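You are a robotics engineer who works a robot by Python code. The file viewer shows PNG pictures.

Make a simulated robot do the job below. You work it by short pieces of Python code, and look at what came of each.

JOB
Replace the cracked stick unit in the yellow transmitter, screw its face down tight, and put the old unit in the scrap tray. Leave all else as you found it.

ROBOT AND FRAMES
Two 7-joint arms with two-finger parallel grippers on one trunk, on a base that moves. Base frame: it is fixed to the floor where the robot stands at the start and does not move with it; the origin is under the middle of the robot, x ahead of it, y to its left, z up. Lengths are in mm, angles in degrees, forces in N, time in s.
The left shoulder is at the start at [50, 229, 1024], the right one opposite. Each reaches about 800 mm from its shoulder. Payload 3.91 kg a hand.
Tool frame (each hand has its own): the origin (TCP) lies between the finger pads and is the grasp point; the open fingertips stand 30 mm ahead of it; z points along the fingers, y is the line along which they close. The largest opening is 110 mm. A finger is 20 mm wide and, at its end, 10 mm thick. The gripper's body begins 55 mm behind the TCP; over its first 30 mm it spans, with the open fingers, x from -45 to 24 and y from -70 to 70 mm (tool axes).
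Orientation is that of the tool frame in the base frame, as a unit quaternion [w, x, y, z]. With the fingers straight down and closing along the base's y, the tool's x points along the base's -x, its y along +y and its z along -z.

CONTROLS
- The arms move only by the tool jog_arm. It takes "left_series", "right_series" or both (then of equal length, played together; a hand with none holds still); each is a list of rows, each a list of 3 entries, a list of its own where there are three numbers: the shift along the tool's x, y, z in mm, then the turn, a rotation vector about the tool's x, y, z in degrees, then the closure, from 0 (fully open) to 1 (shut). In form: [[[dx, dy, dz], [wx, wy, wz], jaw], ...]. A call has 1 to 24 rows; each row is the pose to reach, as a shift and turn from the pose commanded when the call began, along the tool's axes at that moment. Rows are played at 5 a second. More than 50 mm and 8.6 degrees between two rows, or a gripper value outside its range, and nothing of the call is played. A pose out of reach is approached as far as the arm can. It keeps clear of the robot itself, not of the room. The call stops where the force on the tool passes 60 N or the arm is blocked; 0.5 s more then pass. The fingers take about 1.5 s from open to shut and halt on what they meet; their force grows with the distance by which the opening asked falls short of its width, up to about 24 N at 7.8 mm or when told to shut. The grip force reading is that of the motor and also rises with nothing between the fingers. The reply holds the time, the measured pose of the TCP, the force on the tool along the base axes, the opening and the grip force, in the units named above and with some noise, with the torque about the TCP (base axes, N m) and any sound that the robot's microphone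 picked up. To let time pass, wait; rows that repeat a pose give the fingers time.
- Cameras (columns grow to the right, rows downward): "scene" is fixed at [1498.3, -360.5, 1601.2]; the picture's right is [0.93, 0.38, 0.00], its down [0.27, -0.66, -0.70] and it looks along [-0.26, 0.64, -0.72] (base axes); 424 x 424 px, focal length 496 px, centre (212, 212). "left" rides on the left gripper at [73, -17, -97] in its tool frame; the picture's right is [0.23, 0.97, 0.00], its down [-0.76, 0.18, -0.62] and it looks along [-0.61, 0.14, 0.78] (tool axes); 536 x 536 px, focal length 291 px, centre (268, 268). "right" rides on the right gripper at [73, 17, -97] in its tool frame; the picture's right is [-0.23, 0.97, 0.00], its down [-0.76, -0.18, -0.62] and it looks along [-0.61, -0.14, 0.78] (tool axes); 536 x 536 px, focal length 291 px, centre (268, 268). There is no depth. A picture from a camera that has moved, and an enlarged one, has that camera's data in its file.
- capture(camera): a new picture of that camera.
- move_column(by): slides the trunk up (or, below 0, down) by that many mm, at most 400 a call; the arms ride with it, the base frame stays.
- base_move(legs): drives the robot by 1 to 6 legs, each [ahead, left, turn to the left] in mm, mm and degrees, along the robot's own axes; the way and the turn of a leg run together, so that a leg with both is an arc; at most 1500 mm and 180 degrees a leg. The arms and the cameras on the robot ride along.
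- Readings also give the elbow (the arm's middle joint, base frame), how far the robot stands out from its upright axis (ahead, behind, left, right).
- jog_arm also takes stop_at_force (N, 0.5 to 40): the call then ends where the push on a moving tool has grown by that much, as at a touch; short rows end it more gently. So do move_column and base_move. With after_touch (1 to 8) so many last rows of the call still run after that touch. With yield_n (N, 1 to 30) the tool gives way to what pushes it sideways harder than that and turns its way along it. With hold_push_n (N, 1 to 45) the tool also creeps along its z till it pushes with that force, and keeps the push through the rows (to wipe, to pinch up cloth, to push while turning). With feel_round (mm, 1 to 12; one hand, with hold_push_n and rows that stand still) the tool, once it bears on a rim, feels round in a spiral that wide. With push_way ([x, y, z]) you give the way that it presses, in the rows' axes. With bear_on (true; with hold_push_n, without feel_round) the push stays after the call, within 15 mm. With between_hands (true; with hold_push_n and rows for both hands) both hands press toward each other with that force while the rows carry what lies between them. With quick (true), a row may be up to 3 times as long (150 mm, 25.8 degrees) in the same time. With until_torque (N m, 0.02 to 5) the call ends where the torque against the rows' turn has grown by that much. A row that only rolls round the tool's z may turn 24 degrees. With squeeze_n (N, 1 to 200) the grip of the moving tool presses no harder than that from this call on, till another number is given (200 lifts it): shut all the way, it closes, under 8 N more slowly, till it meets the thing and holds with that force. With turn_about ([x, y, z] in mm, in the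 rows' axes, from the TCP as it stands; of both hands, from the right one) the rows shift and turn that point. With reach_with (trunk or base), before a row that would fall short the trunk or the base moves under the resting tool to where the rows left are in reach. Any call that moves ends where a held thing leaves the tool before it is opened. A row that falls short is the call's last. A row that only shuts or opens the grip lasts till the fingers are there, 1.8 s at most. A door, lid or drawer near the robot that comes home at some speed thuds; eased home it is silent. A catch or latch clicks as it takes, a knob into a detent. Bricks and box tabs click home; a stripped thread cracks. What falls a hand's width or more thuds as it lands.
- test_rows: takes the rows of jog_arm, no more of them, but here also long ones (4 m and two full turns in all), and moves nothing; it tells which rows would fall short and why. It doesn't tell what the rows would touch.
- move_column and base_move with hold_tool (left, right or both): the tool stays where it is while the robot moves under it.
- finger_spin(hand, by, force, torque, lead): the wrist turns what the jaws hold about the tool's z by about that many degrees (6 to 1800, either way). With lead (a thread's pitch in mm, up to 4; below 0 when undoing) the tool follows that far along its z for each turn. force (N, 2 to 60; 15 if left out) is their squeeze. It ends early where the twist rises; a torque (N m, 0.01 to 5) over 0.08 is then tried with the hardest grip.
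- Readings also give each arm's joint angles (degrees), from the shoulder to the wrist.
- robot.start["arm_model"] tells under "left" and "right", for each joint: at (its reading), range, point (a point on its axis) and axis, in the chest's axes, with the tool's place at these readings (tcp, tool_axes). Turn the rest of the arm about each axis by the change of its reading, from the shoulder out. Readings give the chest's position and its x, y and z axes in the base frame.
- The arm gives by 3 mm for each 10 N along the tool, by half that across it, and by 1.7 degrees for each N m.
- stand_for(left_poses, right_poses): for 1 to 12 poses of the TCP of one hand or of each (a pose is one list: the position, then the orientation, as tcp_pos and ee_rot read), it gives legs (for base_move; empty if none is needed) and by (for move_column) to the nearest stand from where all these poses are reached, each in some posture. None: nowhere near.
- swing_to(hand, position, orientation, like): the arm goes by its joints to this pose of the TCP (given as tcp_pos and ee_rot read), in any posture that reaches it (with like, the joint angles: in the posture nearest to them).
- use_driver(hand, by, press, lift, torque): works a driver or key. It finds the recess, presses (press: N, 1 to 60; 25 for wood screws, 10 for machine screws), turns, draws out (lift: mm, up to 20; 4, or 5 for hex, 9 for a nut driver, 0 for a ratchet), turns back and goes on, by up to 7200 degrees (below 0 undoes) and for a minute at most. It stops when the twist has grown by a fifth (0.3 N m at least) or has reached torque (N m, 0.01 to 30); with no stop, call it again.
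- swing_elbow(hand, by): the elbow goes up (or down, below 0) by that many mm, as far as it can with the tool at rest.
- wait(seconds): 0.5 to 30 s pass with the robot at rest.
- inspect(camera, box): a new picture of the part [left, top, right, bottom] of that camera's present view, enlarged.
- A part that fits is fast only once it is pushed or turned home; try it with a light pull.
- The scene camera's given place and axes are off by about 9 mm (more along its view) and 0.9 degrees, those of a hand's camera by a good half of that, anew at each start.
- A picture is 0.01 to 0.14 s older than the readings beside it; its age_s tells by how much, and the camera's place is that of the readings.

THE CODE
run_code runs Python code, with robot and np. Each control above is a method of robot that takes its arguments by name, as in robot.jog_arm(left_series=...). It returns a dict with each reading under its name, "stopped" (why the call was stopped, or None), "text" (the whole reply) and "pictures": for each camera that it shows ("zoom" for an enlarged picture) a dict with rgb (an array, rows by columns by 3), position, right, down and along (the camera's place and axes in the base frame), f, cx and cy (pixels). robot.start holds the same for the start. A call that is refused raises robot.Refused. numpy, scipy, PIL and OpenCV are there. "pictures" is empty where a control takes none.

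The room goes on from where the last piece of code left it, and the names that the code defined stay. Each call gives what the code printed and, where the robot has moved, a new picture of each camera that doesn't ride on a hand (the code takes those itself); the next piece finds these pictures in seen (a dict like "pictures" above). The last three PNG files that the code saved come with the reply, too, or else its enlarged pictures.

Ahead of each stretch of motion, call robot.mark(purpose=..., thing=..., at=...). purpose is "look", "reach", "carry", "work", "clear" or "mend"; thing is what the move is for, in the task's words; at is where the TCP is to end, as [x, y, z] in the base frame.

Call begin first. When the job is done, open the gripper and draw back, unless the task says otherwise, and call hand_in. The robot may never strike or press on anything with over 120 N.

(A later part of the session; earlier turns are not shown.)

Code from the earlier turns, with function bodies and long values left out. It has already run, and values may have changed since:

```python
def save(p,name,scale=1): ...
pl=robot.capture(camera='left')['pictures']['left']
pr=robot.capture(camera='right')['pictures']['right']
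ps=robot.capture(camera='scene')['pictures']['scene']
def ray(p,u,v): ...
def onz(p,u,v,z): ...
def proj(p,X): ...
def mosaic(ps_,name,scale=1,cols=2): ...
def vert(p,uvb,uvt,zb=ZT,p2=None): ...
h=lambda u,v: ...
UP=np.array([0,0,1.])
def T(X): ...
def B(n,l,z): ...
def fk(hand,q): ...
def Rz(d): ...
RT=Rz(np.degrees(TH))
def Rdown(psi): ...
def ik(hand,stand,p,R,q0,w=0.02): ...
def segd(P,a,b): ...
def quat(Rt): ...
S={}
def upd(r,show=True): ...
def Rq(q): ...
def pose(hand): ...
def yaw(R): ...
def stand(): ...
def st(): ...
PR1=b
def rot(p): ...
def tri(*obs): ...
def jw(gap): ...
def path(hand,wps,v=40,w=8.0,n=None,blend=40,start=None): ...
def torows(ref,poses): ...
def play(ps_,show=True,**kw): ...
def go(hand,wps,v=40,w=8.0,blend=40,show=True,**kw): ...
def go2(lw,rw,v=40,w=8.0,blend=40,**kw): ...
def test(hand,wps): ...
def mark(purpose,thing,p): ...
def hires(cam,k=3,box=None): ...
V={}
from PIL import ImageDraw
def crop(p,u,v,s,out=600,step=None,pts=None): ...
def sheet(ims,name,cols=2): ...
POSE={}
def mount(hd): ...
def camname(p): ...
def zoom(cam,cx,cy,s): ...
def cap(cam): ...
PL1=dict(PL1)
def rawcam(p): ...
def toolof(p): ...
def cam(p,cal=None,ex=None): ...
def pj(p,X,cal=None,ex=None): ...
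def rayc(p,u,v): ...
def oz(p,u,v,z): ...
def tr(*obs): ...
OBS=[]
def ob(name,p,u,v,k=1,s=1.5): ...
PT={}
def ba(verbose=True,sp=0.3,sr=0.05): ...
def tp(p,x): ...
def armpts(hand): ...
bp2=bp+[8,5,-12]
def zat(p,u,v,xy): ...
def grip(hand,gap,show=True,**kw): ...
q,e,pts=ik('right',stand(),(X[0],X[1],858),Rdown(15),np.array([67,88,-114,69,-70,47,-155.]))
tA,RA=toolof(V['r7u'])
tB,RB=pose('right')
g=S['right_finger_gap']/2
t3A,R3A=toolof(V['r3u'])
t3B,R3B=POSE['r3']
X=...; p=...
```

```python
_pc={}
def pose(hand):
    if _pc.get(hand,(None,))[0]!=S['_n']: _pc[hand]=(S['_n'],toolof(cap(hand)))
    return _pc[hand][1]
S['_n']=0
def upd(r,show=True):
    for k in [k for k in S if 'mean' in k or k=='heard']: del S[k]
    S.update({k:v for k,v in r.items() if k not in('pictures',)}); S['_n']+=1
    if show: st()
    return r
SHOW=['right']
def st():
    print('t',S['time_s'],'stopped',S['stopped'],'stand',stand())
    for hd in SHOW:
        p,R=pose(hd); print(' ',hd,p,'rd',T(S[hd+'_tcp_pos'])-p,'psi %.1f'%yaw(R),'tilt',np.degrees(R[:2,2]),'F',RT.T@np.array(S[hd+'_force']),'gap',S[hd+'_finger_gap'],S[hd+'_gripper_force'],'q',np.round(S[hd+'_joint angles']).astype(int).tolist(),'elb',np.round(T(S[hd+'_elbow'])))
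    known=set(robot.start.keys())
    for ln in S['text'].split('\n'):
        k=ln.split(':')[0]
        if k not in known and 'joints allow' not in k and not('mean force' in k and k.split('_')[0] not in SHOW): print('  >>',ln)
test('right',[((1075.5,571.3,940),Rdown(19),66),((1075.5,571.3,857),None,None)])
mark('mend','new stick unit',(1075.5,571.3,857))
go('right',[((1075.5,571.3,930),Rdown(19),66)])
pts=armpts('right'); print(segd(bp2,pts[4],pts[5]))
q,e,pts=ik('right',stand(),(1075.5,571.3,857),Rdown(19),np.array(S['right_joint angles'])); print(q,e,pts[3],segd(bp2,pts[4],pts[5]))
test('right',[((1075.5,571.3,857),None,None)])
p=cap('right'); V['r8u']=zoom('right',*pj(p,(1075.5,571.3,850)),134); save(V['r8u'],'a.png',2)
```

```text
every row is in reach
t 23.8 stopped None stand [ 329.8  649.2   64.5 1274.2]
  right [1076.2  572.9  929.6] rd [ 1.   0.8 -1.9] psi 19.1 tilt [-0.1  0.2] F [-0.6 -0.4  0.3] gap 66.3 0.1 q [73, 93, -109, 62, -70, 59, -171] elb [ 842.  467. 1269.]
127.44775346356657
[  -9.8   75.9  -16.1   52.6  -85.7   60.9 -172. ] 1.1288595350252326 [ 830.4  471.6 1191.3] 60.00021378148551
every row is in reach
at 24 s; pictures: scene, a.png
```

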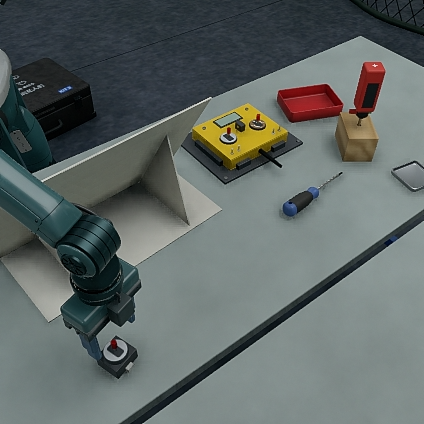

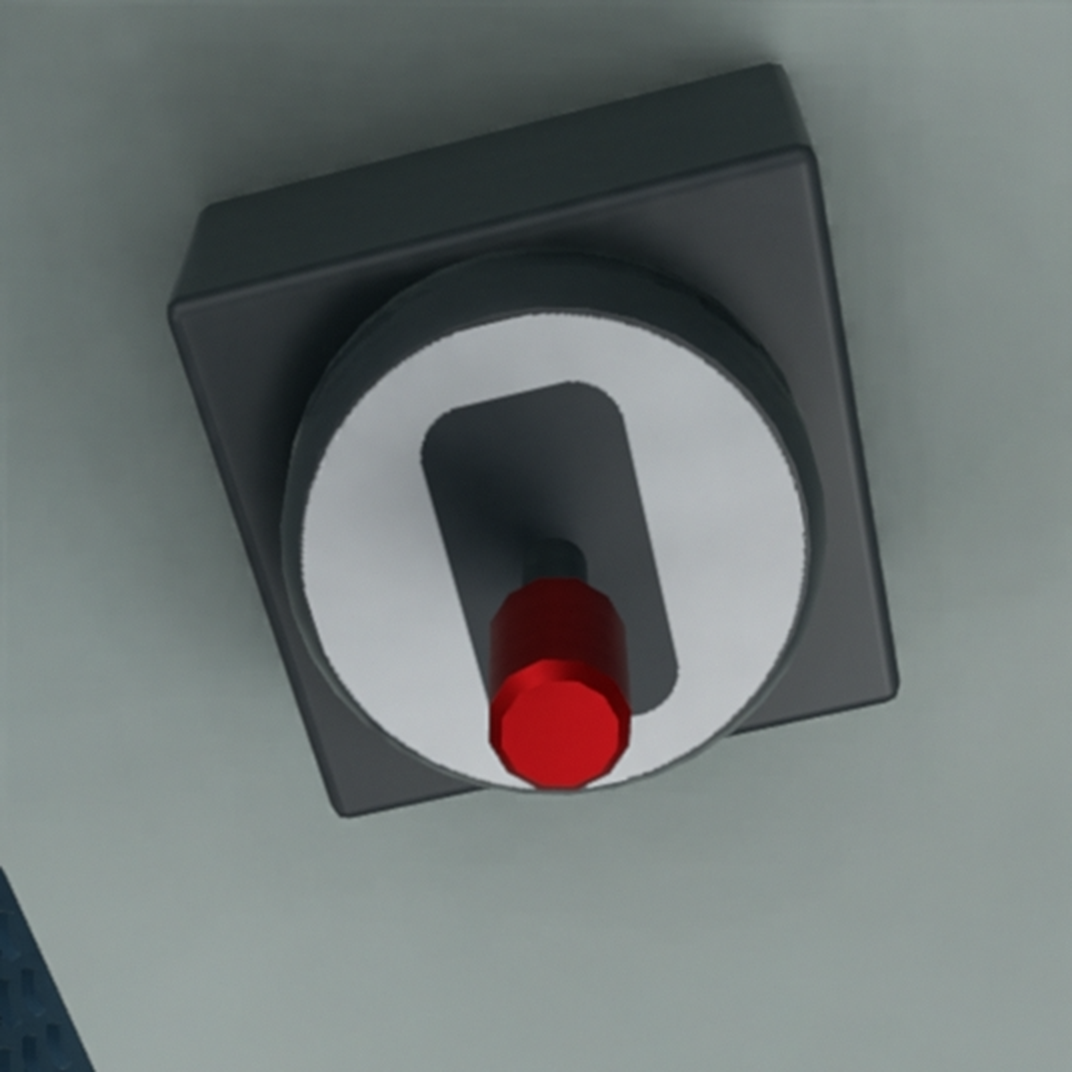

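```python
X=np.array([oz(V['r8u'],u/2,v/2,844.1) for u,v in [(816,143),(902,696),(337,821),(164,305)]]); c=X.mean(0); print(c,[round(np.linalg.norm(X[i]-X[i-1]),1) for i in range(4)])
go('right',[((c[0],c[1],857.5),Rdown(13),62)],v=20)
pts=armpts('right'); print(segd(bp2,pts[4],pts[5]))
if not S['stopped']:
    grip('right',0)
    V['r9u']=zoom('right',266,250,178); save(V['r9u'],'a.png',1.5)
```

```text
[1075.7  572.4  844.1] [np.float64(49.5), np.float64(45.0), np.float64(49.4), np.float64(45.2)]
t 25.2 stopped None stand [ 330.   649.3   64.5 1274.2]
  right [1076.   571.9  857. ] rd [-0.4 -0.3 -0.5] psi 13.3 tilt [-0.  -0.1] F [ 0.6 -0.3  0.6] gap 63.4 0.0 q [61, 82, -115, 52, -53, 48, -173] elb [ 855.  507. 1236.]
96.0364244466584
t 26.2 stopped None stand [ 329.9  649.4   64.5 1274.1]
  right [1075.1  571.5  857.3] rd [ 0.3  0.1 -0.9] psi 13.1 tilt [-0.1 -0.3] F [ 0.1 -0.1 -0.3] gap 51.0 24.0 q [61, 82, -115, 52, -53, 48, -173] elb [ 855.  507. 1236.]
  >> right_mean force: [-0.18, -0.13, 0.01]
at 26 s; pictures: scene, a.png
```

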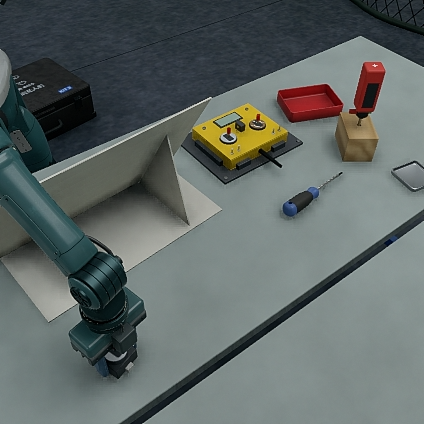

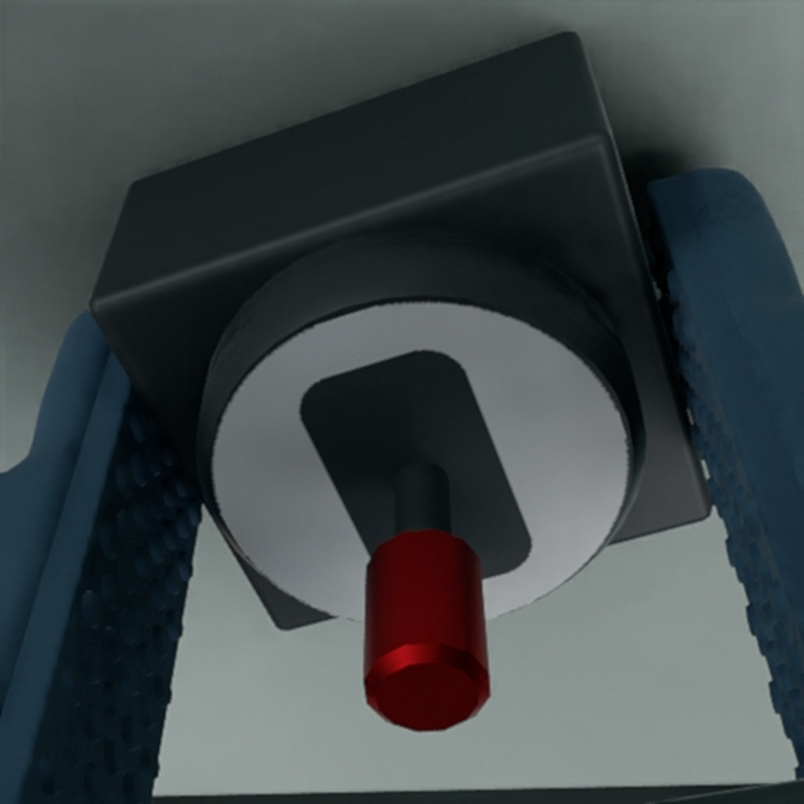

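```python
def unitpose(p,pp,k,z):
    X=np.array([oz(p,u/k,v/k,z) for u,v in pp]); a=[((np.degrees(np.arctan2(*(X[i]-X[i-1])[1::-1]))+45)%90-45) for i in range(4)]
    print(X.mean(0),np.array([np.linalg.norm(X[i]-X[i-1]) for i in range(4)]),np.array(a)); return X.mean(0),np.mean(a)
c,a=unitpose(V['r9u'],[(610,132),(712,516),(278,633),(87,305)],1.5,844.1)
p,R=pose('right'); y0=yaw(R)
go('right',[(p+[0,0,0.3],Rdown(y0-9),None)],show=False)
grip('right',57,False)
go('right',[((c[0],c[1],857.5),Rdown(a-9),None)],show=False)
grip('right',0)
V['r10u']=zoom('right',266,250,178); save(V['r10u'],'a.png',1.5)
```

```text
[1076.4  571.5  844.1] [49.6 44.9 49.4 45. ] [19.3 18.8 19.5 19.1]
t 29.5 stopped None stand [ 329.9  649.4   64.5 1274.1]
  right [1075.6  572.1  859. ] rd [ 1.8  0.2 -0.5] psi 10.2 tilt [0.2 0.2] F [-0.2  0.9  0.2] gap 49.1 24.1 q [61, 83, -114, 52, -53, 48, -170] elb [ 853.  505. 1238.]
  >> right_mean force: [0.2, -0.19, 0.12]
at 30 s; pictures: scene, a.png
```

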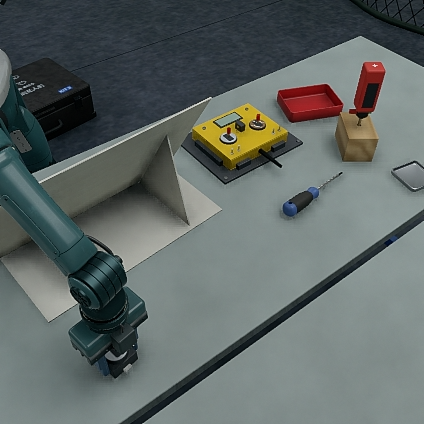

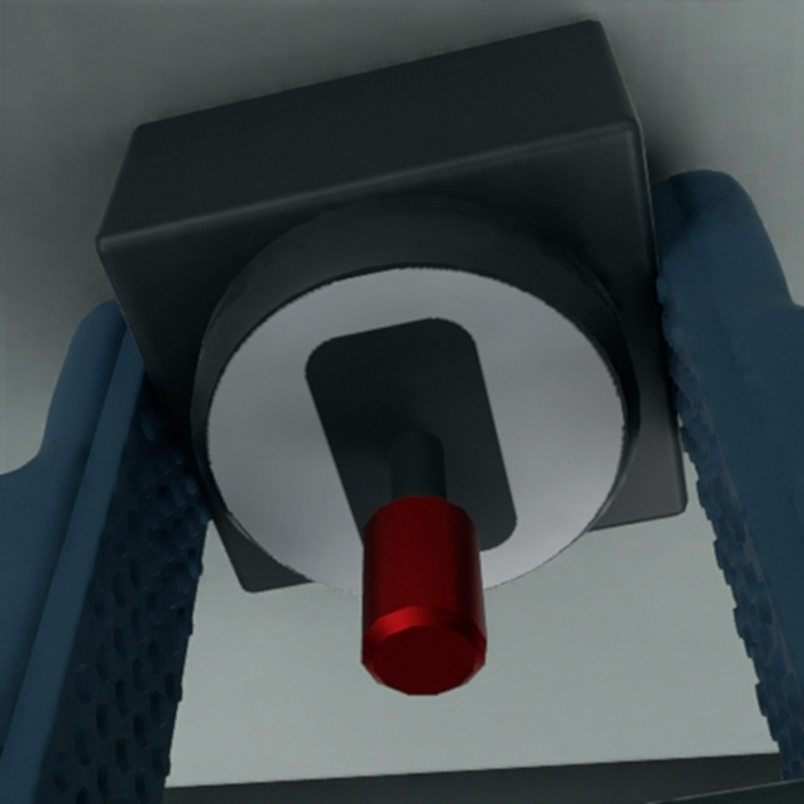

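```python
import cv2
c,a=unitpose(V['r10u'],[(639,118),(688,511),(243,595),(93,240)],1.5,844.1)
mark('carry','new stick unit',(860,800,1185))
p,R=pose('right')
go('right',[(p+[-3,0,30],None,None)],v=12)
V['r11u']=zoom('right',266,250,178)
def shift(a,b,box):
    l,t,r_,b_=box; A=cv2.cvtColor(np.asarray(a['rgb']).astype(np.uint8),cv2.COLOR_RGB2GRAY); Bm=cv2.cvtColor(np.asarray(b['rgb']).astype(np.uint8),cv2.COLOR_RGB2GRAY)
    m=cv2.matchTemplate(Bm,A[t:b_,l:r_],cv2.TM_CCOEFF_NORMED); _,v,_,loc=cv2.minMaxLoc(m); return loc[0]-l,loc[1]-t,round(v,2)
print(shift(V['r10u'],V['r11u'],(170,170,390,380)))
mosaic([V['r10u'],V['r11u']],'a.png')
```

```text
[1074.5  571.8  844.1] [49.4 45.  49.5 45.2] [ 9.9  9.7 10.2  9.6]
t 30.7 stopped None stand [ 329.9  649.3   64.5 1274.1]
  right [1073.2  571.   888. ] rd [ 1.7  0.6 -1.2] psi 10.2 tilt [0.2 0.3] F [ 0.4 -0.  -0.4] gap 49.1 24.2 q [66, 88, -112, 58, -62, 52, -165] elb [ 849.  484. 1256.]
(0, 0, 1.0)
at 31 s; pictures: scene, a.png
```

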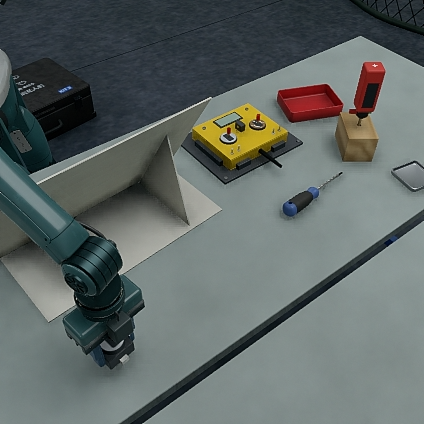

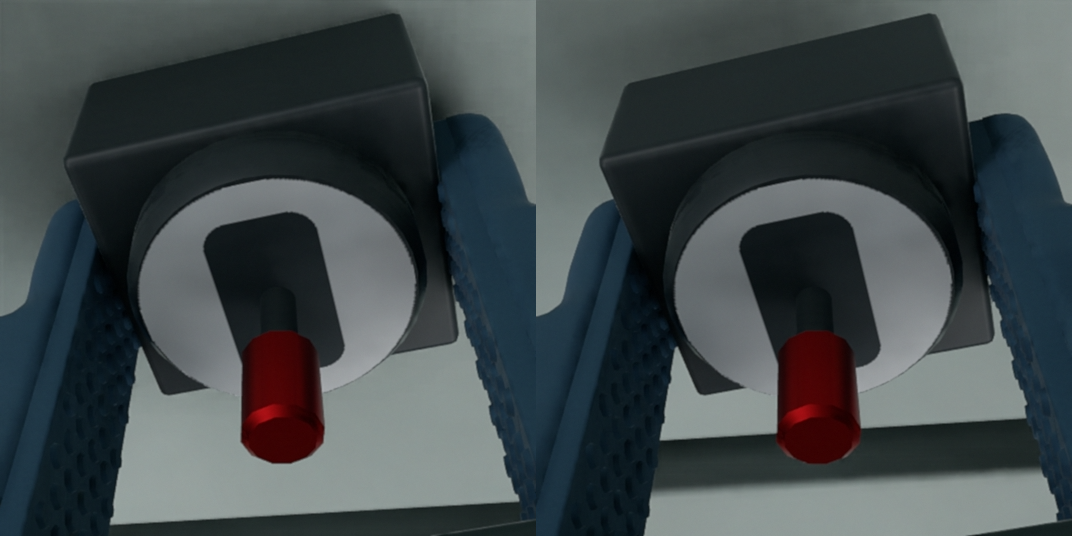

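```python
t10,R10=toolof(V['r10u']); UOFF=R10.T@(c-t10); UYAW=a-yaw(R10); print('unit top centre in tool',UOFF,UYAW)
# trunk outline from the earlier scene zoom (stand 242.5,623.9,31)
fw=np.array([np.cos(np.radians(31)),np.sin(np.radians(31)),0]); sd=np.cross(UP,fw)
for u,v in [(30,130),(125,350),(155,470),(180,560),(200,600)]:
    o,d=rayc(ps,u/636*140,35+v/636*140); t=((np.array([242.5,623.9,0])-o)@sd)/(d@sd); X=o+d*t; print('thigh',round((X-[242.5,623.9,0])@fw),round(X[2]))
go('right',[((1040,590,1175),None,None),((654,1026,1175),Rdown(84),None)],v=32,blend=50)
V['r12u']=zoom('right',266,250,178); print(shift(V['r10u'],V['r12u'],(170,170,390,380)))
V['sb']=zoom('scene',70,105,140); save(V['sb'],'a.png',1.5)
```

```text
unit top centre in tool [ 1.2 -0.2 14.9] -0.39345904754022065
thigh 150 996
thigh 169 868
thigh 164 784
thigh 162 716
thigh 168 687
t 37.4 stopped None stand [ 330.   649.3   64.5 1274. ]
  right [ 651.9 1024.5 1176.9] rd [ 1.4  1.9 -0.2] psi 84.3 tilt [-0.1  0.2] F [ 0.3  0.5 -1.1] gap 49.1 23.6 q [94, 32, -79, 93, -86, 103, -138] elb [ 812.  779. 1294.]
(0, 0, 0.94)
at 37 s; pictures: scene, a.png
```

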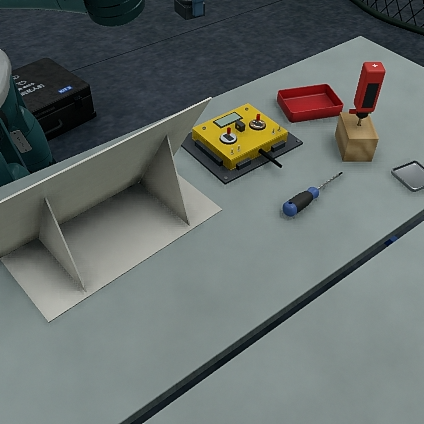

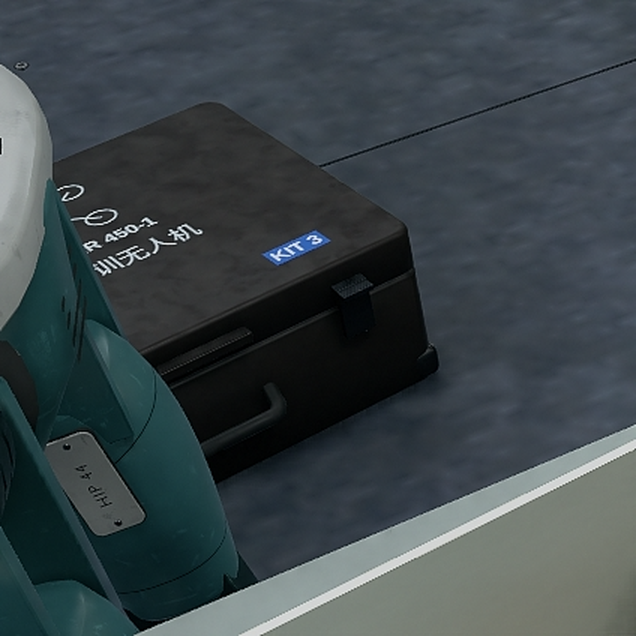

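```python
def rrf(u,v,stn):
    o,d=rayc(ps,u/636*140,35+v/636*140); R=Rz(stn[2]).T; return R@(o-[stn[0],stn[1],0]),R@d
s1=(242.5,623.9,31); s2=(330,649.3,64.5)
for a_,b_ in [((34,405),(66,446)),((79,491),(119,523)),((240,500),(226,528)),((180,343),(160,374))]:
    A=np.zeros((3,3));bb=np.zeros(3);rs=[]
    for o,d in (rrf(*a_,s1),rrf(*b_,s2)): M=np.eye(3)-np.outer(d,d);A+=M;bb+=M@o;rs.append((o,M))
    X=np.linalg.solve(A,bb); print(X,[np.linalg.norm(M@(X-o)).round(1) for o,M in rs])
V['r12']=hires('right',3,(0,0,420)); save(V['r12'],'a.png',0.6)
```

```text
[  9.6  70.  739. ] [np.float64(1.4), np.float64(1.4)]
[ 26.2  67.1 678.5] [np.float64(1.5), np.float64(1.5)]
[ 70.7 154.8 608.7] [np.float64(8.0), np.float64(8.0)]
[ 57.5 154.5 735.4] [np.float64(6.2), np.float64(6.2)]
at 37 s; pictures: a.png
```

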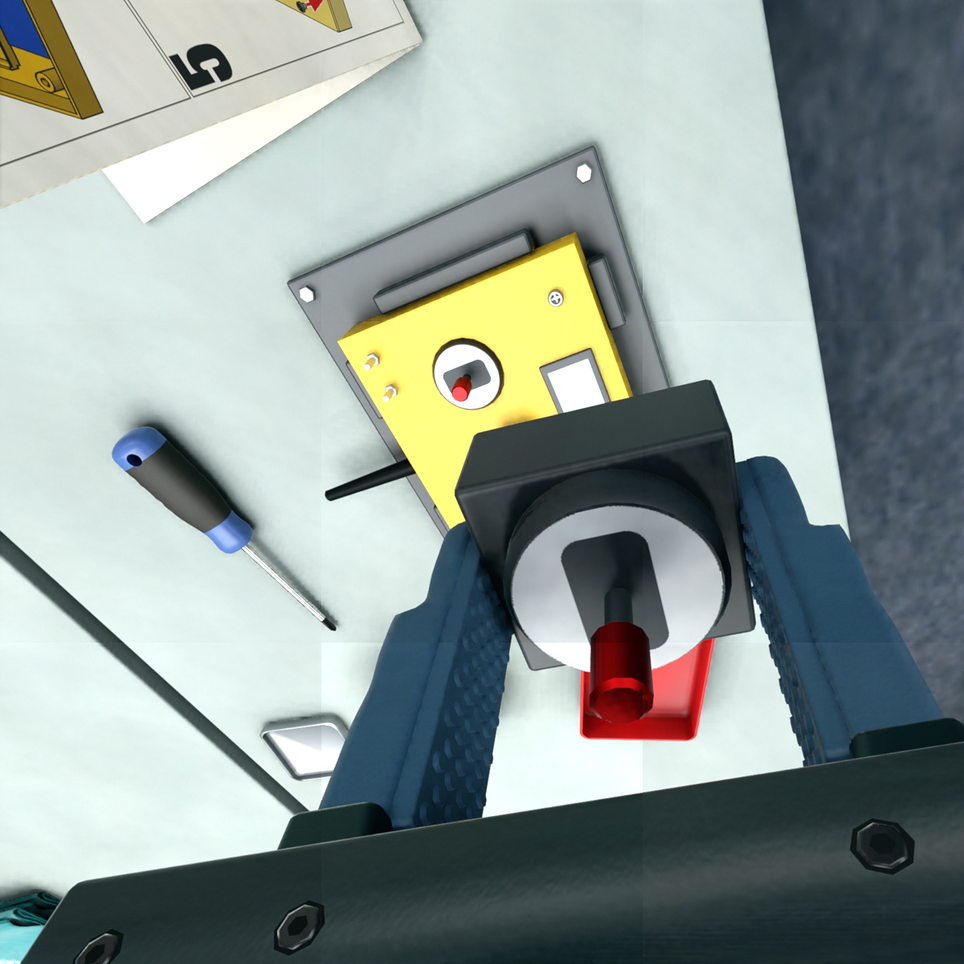

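```python
mark('carry','new stick unit',(772,870,1175))
SHOW=['left','right']
upd(robot.base_move(legs=[[254,517,-86.5]]))
V['l13']=hires('left',4); save(V['l13'],'a.png',0.55)
V['r13']=hires('right',4); save(V['r13'],'b.png',0.55)
```

```text
t 46.3 stopped stopped in leg 1: the robot was blocked (the scanner: something stands in the base's way); the commanded pose is now the measured one stand [ 356.  1149.   -18.8 1273.7]
  left [ 719.2 1458.5 1258.8] rd [-0.7  0.8 -1. ] psi -18.6 tilt [ 0. -0.] F [ 0.2  0.1 -0.7] gap 110.0 0.0 q [41, 122, -20, 125, 125, -96, 20] elb [ 474. 1630. 1407.]
  right [ 765.9  869.3 1176.8] rd [ 0.9  1.  -0.1] psi 0.8 tilt [0.2 0.1] F [1.3 0.  0. ] gap 49.1 23.8 q [94, 33, -79, 93, -86, 103, -138] elb [ 542.  686. 1295.]
  >> stops so far: 1
  >> stopped in leg 1: the robot was blocked (the scanner: something stands in the base's way); the commanded pose is now the measured one
at 46 s; pictures: scene, a.png, b.png
```

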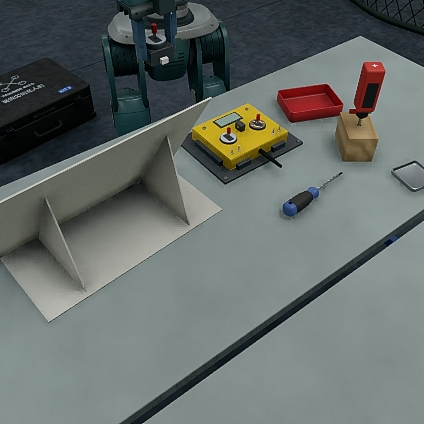

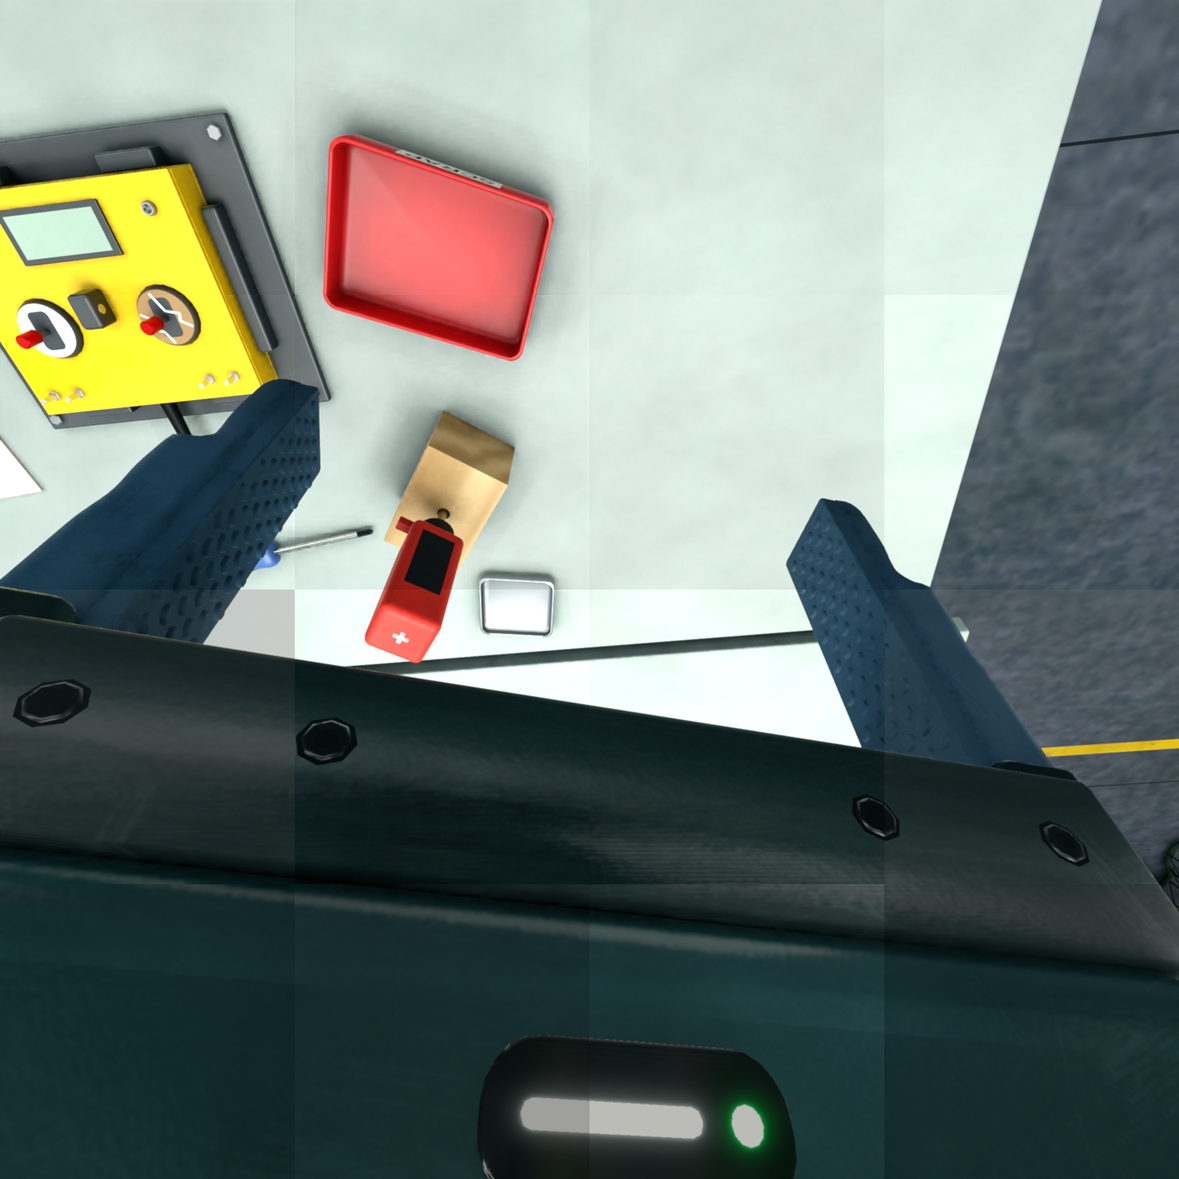

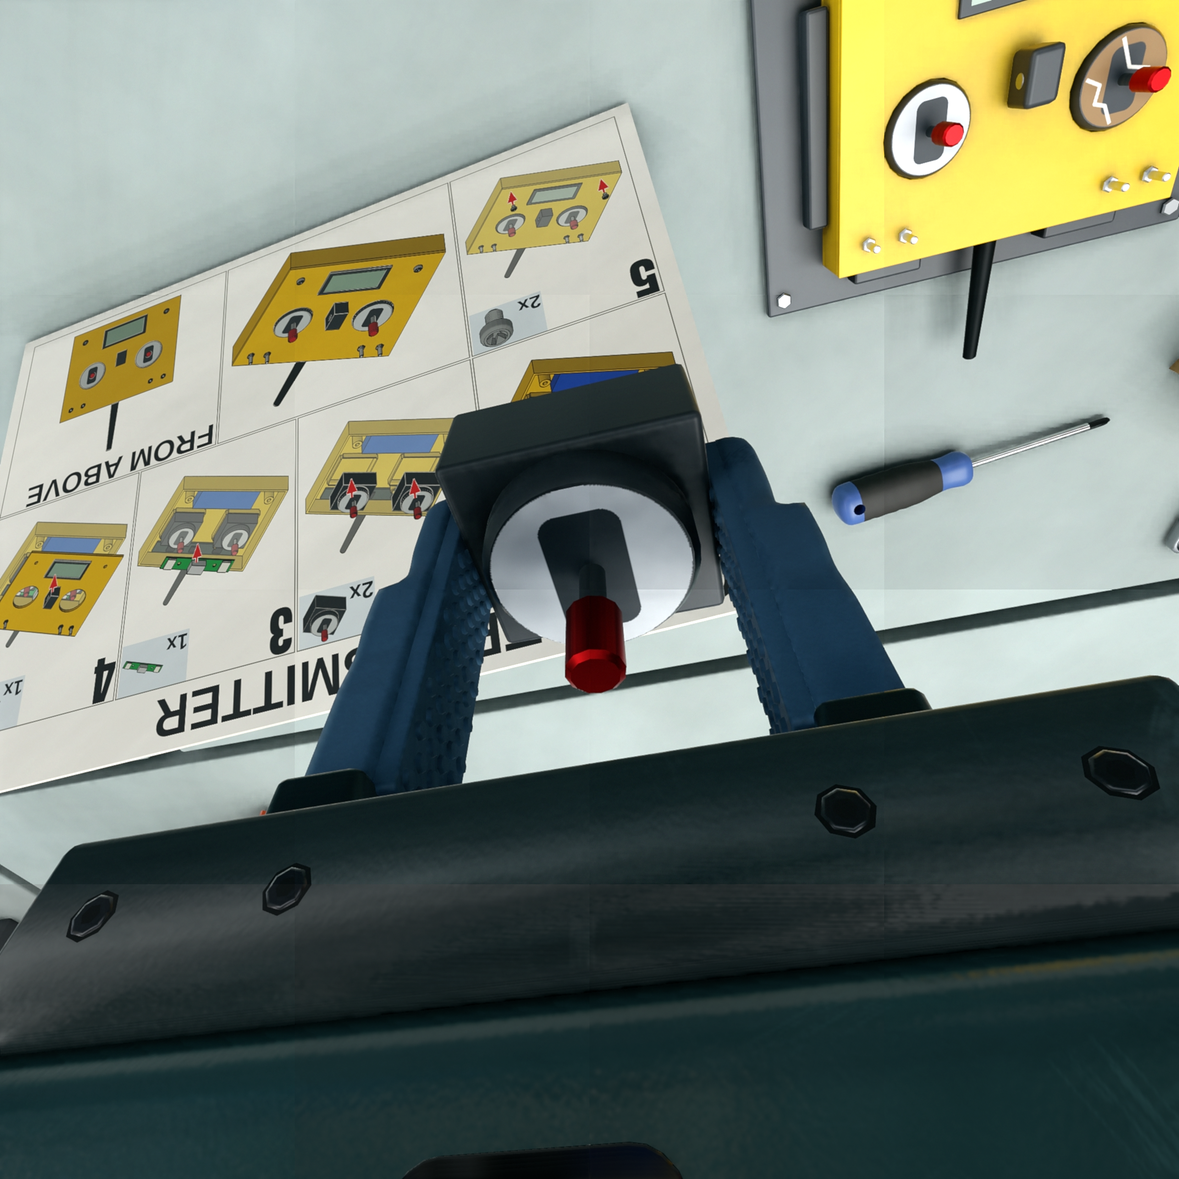

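```python
ob('redR',V['l13'],25,341.5,0.55,3); ob('redL',V['l13'],149,328.5,0.55,3); ob('scrL',V['l13'],148,208.5,0.55,3); ob('hole',V['l13'],443.5,514,0.55,3); ob('b1',V['l13'],384.5,541,0.55,3)
a=V['l13']
for x,uv in [((10,-55,30),(319,388)),((-10,-55,30),(320,468)),((10,55,30),(821,499)),((-10,55,30),(786,564))]: ob(tp(a,x),a,*uv,0.55,4)
ba(1)
G={'boltFR':oz(V['r12'],307/.6,294/.6,828),'boltNR':oz(V['r12'],584/.6,173/.6,828),'boltNL':oz(V['l13'],213/.55,132/.55,828),'boltFL':oz(V['r13'],1171/.55,206/.55,828),'plus':np.array([921,1321,1046.])}
for k in ('scrR','scrL','redR','redL','hole'): G[k]=PT[k]
G['bbase']=oz(V['r12'],146/.6,222/.6,821)
def look(items,name,s=44,out=264,cols=5):
    ims=[]
    for vk_,k in items:
        p=V[vk_]; uv=pj(p,G[k]); im=crop(p,*uv,s,out,10); ImageDraw.Draw(im).text((out-90,out-14),vk_+' '+k,fill=(255,0,255)); ims.append(im)
        print(vk_,k,int(uv[0]-s/2),int(uv[1]-s/2),end=' | ')
    print(); sheet(ims,name,cols); return items
LA=look([('s0',k) for k in ('boltFR','boltFL','plus','scrR','scrL','redR','redL','hole','bbase')]+[('l13',k) for k in ('boltFR','boltNL','plus','scrL','redR','redL','hole','bbase')],'a.png')
LB=look([('r2',k) for k in ('boltFR','boltNR','boltNL','boltFL','scrR','scrL','redR','redL','hole')]+[('r12',k) for k in ('boltFR','boltNR','scrR','redR','bbase')]+[('r13',k) for k in ('boltFR','boltFL','redR','redL')],'b.png',66)
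```

```text
scene [2.25, 6.17, 4.8, -0.51, 0.44, -0.91, -0.01] sd [2.29, 1.82, 3.08, 0.15, 0.14, 0.13, 0.15]
left [3.11, 4.21, 3.52, 0.53, 0.13, -0.03, -0.0] sd [0.69, 0.72, 0.67, 0.25, 0.22, 0.19, 0.15]
right [-1.83, -2.23, 4.57, 0.14, 0.39, 0.83, 0.0] sd [0.45, 0.35, 0.48, 0.1, 0.15, 0.13, 0.14]
rms 0.63 views [0.08, 0.07, 0.07, 0.04, 0.01, 0.02]
  big f_nr right [0.5 2.3]
  big f_fl right [-0.6 -2.6]
  big [ 711.2 1403.2 1228.8] left [0.4 2.5]
s0 boltFR 1345 1056 | s0 boltFL 1787 830 | s0 plus 2258 370 | s0 scrR 1215 749 | s0 scrL 1472 634 | s0 redR 1364 754 | s0 redL 1544 672 | s0 hole 2152 735 | s0 bbase 1321 1243 | l13 boltFR 84 742 | l13 boltNL 365 217 | l13 plus 712 1140 | l13 scrL 248 356 | l13 redR 23 598 | l13 redL 247 573 | l13 hole 784 912 | l13 bbase 56 870 | 
r2 boltFR 831 776 | r2 boltNR 1133 522 | r2 boltNL 1398 882 | r2 boltFL 1121 1061 | r2 scrR 1140 689 | r2 scrL 1306 897 | r2 redR 1054 844 | r2 redL 1173 975 | r2 hole 1103 1295 | r12 boltFR 478 457 | r12 boltNR 940 255 | r12 scrR 893 464 | r12 redR 736 622 | r12 bbase 210 337 | r13 boltFR 1391 513 | r13 boltFL 2096 341 | r13 redR 1700 206 | r13 redL 2073 107 |
at 46 s; pictures: a.png, b.png
```

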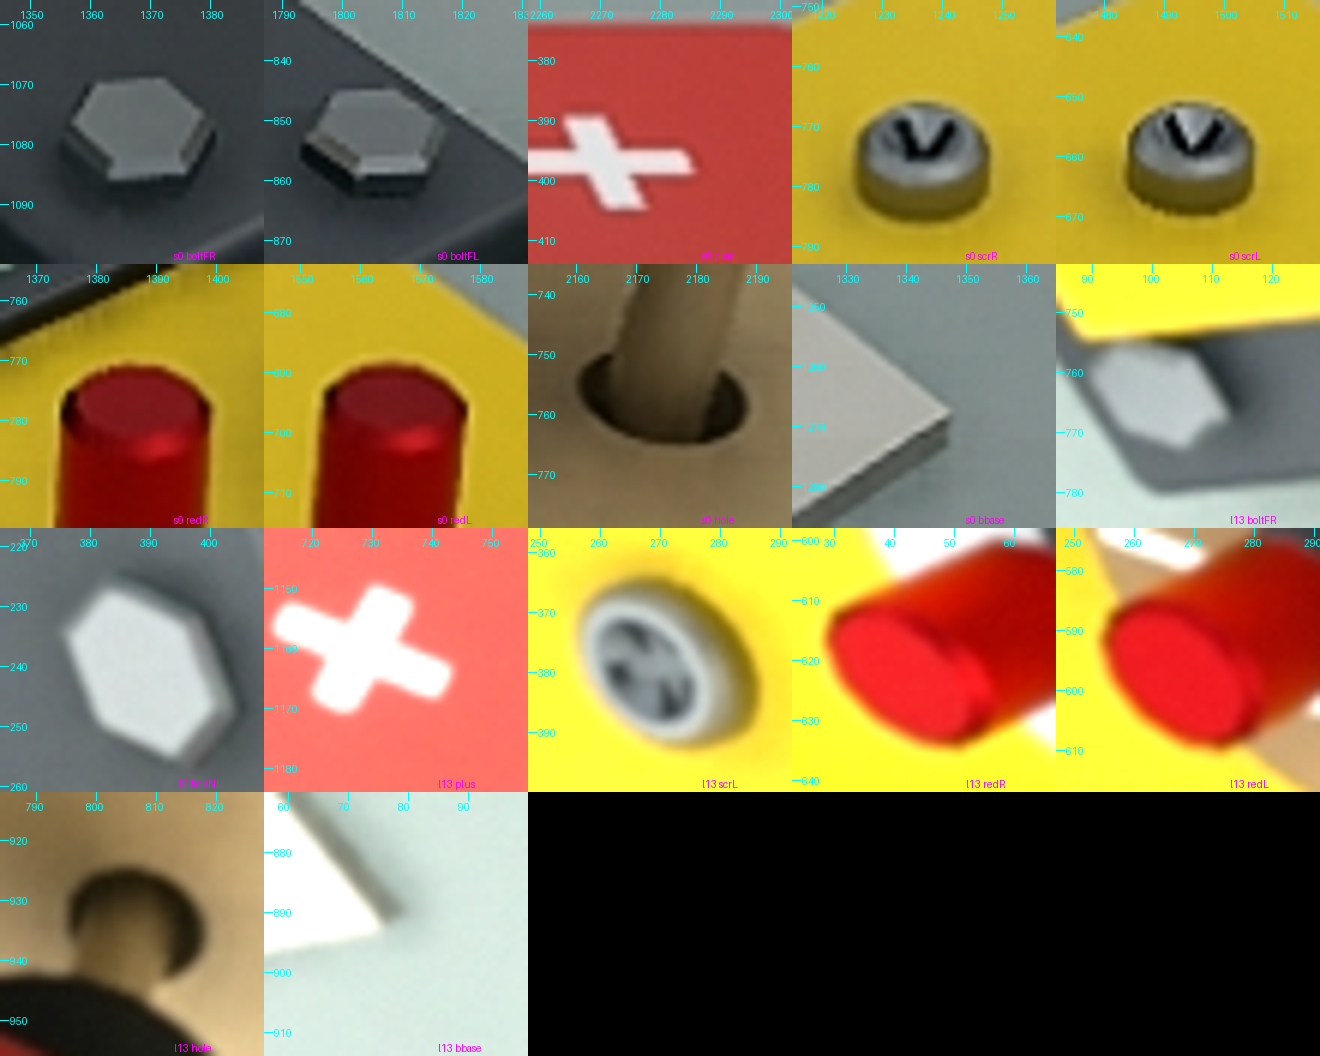

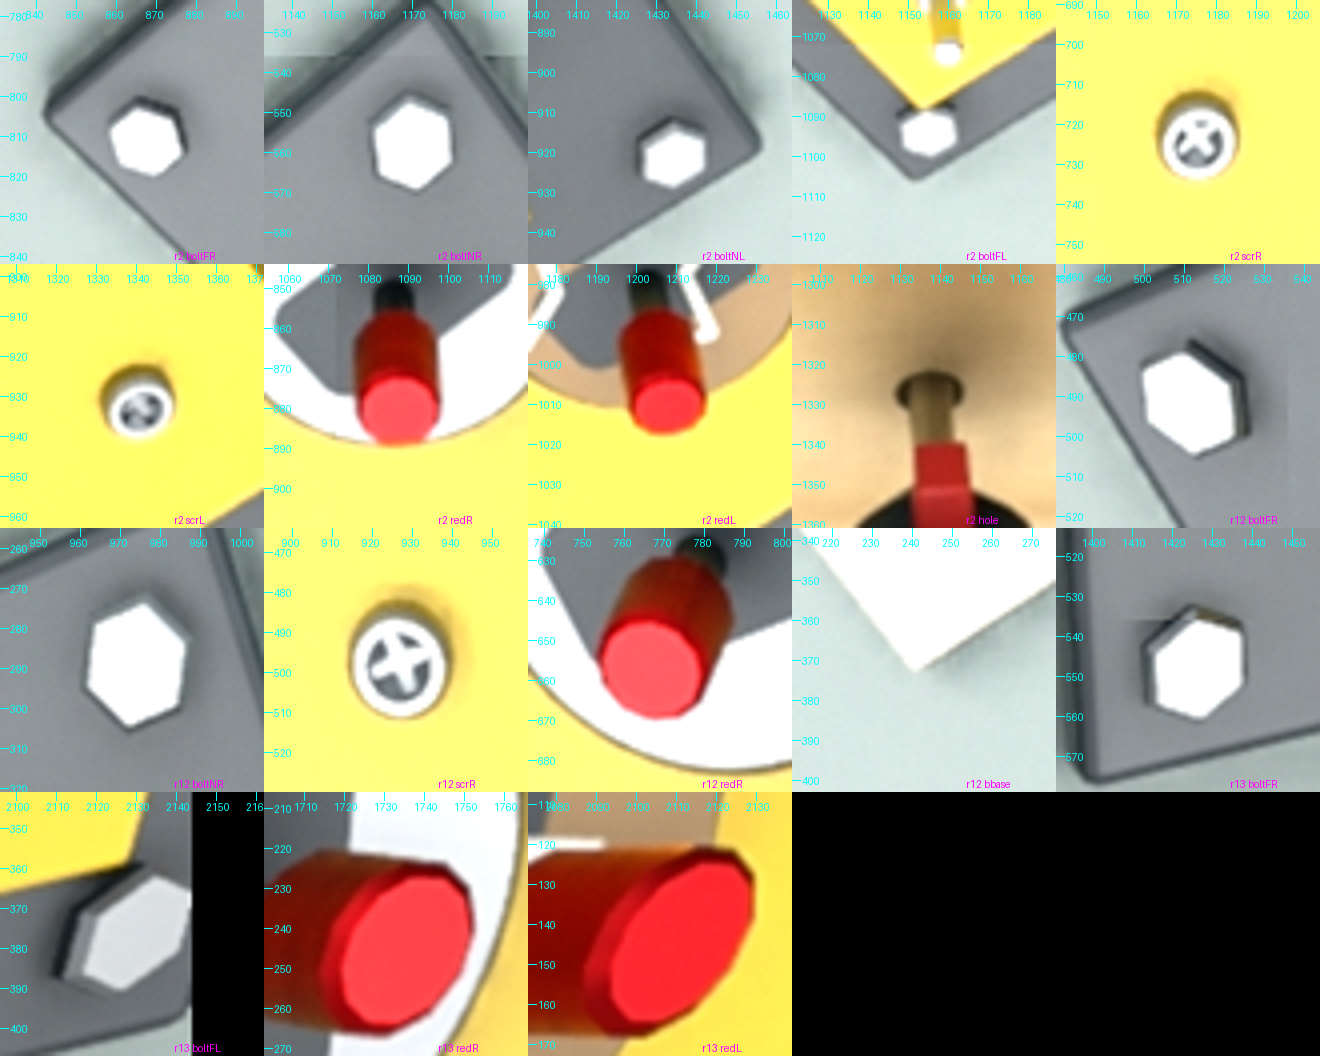

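```python
def take(items,px,s,out=264,cols=5,sg=0.7):
    new=[]
    for i,((vk_,k),q) in enumerate(zip(items,px)):
        if q is None: continue
        p=V[vk_]; uv=pj(p,G[k]); l,t=int(uv[0]-s/2),int(uv[1]-s/2)
        new.append((k,p,l+(q[0]-(i%cols)*out)*s/out,t+(q[1]-(i//cols)*out)*s/out,sg))
    return new
nA=take(LA,[(137,119),(376,124),(605,162),(922,136),(1190,133),(135,397),(394,395),(662,398),(950,412),(1148,398),(140,672),(362,650),(647,671),(897,689),(1175,681),(136,926),(384,929)],44)
nB=take(LB,[(146,142),(412,144),(673,157),(928,131),(1197,144),(140,410),(397,410),(668,408),(928,391),(1188,403),(136,664),(398,667),(650,669),(917,670),(1198,666),(138,933),(405,950),(680,945)],66)
OBS[:]=[o for o in OBS if (not isinstance(o[0],str) and camname(o[1])!='left') or (isinstance(o[0],str) and o[0].startswith('u_'))]+nA+nB
for nme,s_,r7,r8 in [('v1',(649,324),(714,255),(902,696)),('v2',(407,607),(743,709),(337,821)),('v3',(154,430),(353,773),(164,305)),('v4',(400,160),(295,328),(816,143)),('vred',(369,241),(557,637),(560,732))]:
    ob(nme,V['s7u'],*s_,2); ob(nme,V['r7u'],*r7,2); ob(nme,V['r8u'],*r8,2)
a=V['l13']
for x,uv in [((10,-55.5,30),(319,388)),((-10,-55.5,30),(320,472)),((10,55.5,30),(821,499)),((-10,55.5,30),(786,564))]: ob(tp(a,x),a,*uv,0.55,4)
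ob(tp(V['r7u'],(-10,0,30)),V['s7f'],191.2,324.5,1,2.5)
ba(2,sp=0.7,sr=0.06)
sheet([crop(a,570,780,240,480,pts=[pj(a,tp(a,(x,-55.5,30))) for x in(10,-10)]),crop(a,1470,960,240,480,pts=[pj(a,tp(a,(x,55.5,30))) for x in(10,-10)])],'a.png')
V['l13d']=zoom('left',192,265,90); save(V['l13d'],'b.png',2)
V['l13dish']=zoom('left',235,275,90); save(V['l13dish'],'c.png',2)
```

```text
scene [0.75, 8.59, 5.11, -0.35, 0.56, -0.67, 0.0] sd [1.51, 1.29, 2.17, 0.09, 0.09, 0.08, 0.15]
left [2.39, 3.31, 2.11, 0.15, 0.35, 0.05, 0.02] sd [0.41, 0.5, 0.64, 0.15, 0.11, 0.11, 0.15]
right [-1.66, -2.68, 4.32, -0.04, 0.3, 0.82, -0.02] sd [0.34, 0.31, 0.46, 0.08, 0.1, 0.08, 0.13]
rms 0.38 views [0.6, 1.13, 0.24, 0.03, 0.02, 0.03]
  bbase [901.3 926.9 821.8] [0.7 0.6 0.8]
  boltFL [ 830.9 1219.7  830.1] [0.8 0.8 0.9]
  boltFR [832.8 989.6 830.4] [0.6 0.5 0.8]
  boltNL [ 650.9 1217.9  830.2] [0.8 0.7 1. ]
  boltNR [652.9 988.  830.5] [0.6 0.7 2.5]
  hole [ 923.2 1319.7  888.5] [0.9 0.7 0.8]
  plus [ 922.2 1318.6 1044.9] [0.9 0.7 0.7]
  redL [ 753.7 1149.9  891.8] [0.7 0.6 0.8]
  redR [ 754.4 1057.9  892. ] [0.6 0.5 0.8]
  scrL [ 686.4 1171.3  863.9] [0.7 0.6 0.9]
  scrR [ 687.6 1035.4  863.9] [0.6 0.6 0.9]
  u_c1 [1060.8  590.9  845.8] [0.5 0.5 1.3]
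  u_c2 [1012.6  581.4  844.6] [0.6 0.5 1.4]
  u_c3 [1004.5  625.8  844.9] [0.6 0.4 1.5]
  u_c4 [1052.7  634.8  845.4] [0.5 0.4 1.4]
  u_red [1032.7  608.2  881.2] [0.5 0.4 1.2]
  v1 [1088.2  601.4  846.1] [0.5 0.5 1.2]
  v2 [1104.1  555.   846.1] [0.6 0.5 1.2]
  v3 [1061.5  540.5  845.8] [0.5 0.6 1.3]
  v4 [1045.8  587.   845.9] [0.5 0.5 1.3]
  vred [1074.9  570.9  882.5] [0.5 0.5 1.1]
at 46 s; pictures: a.png, b.png, c.png
```

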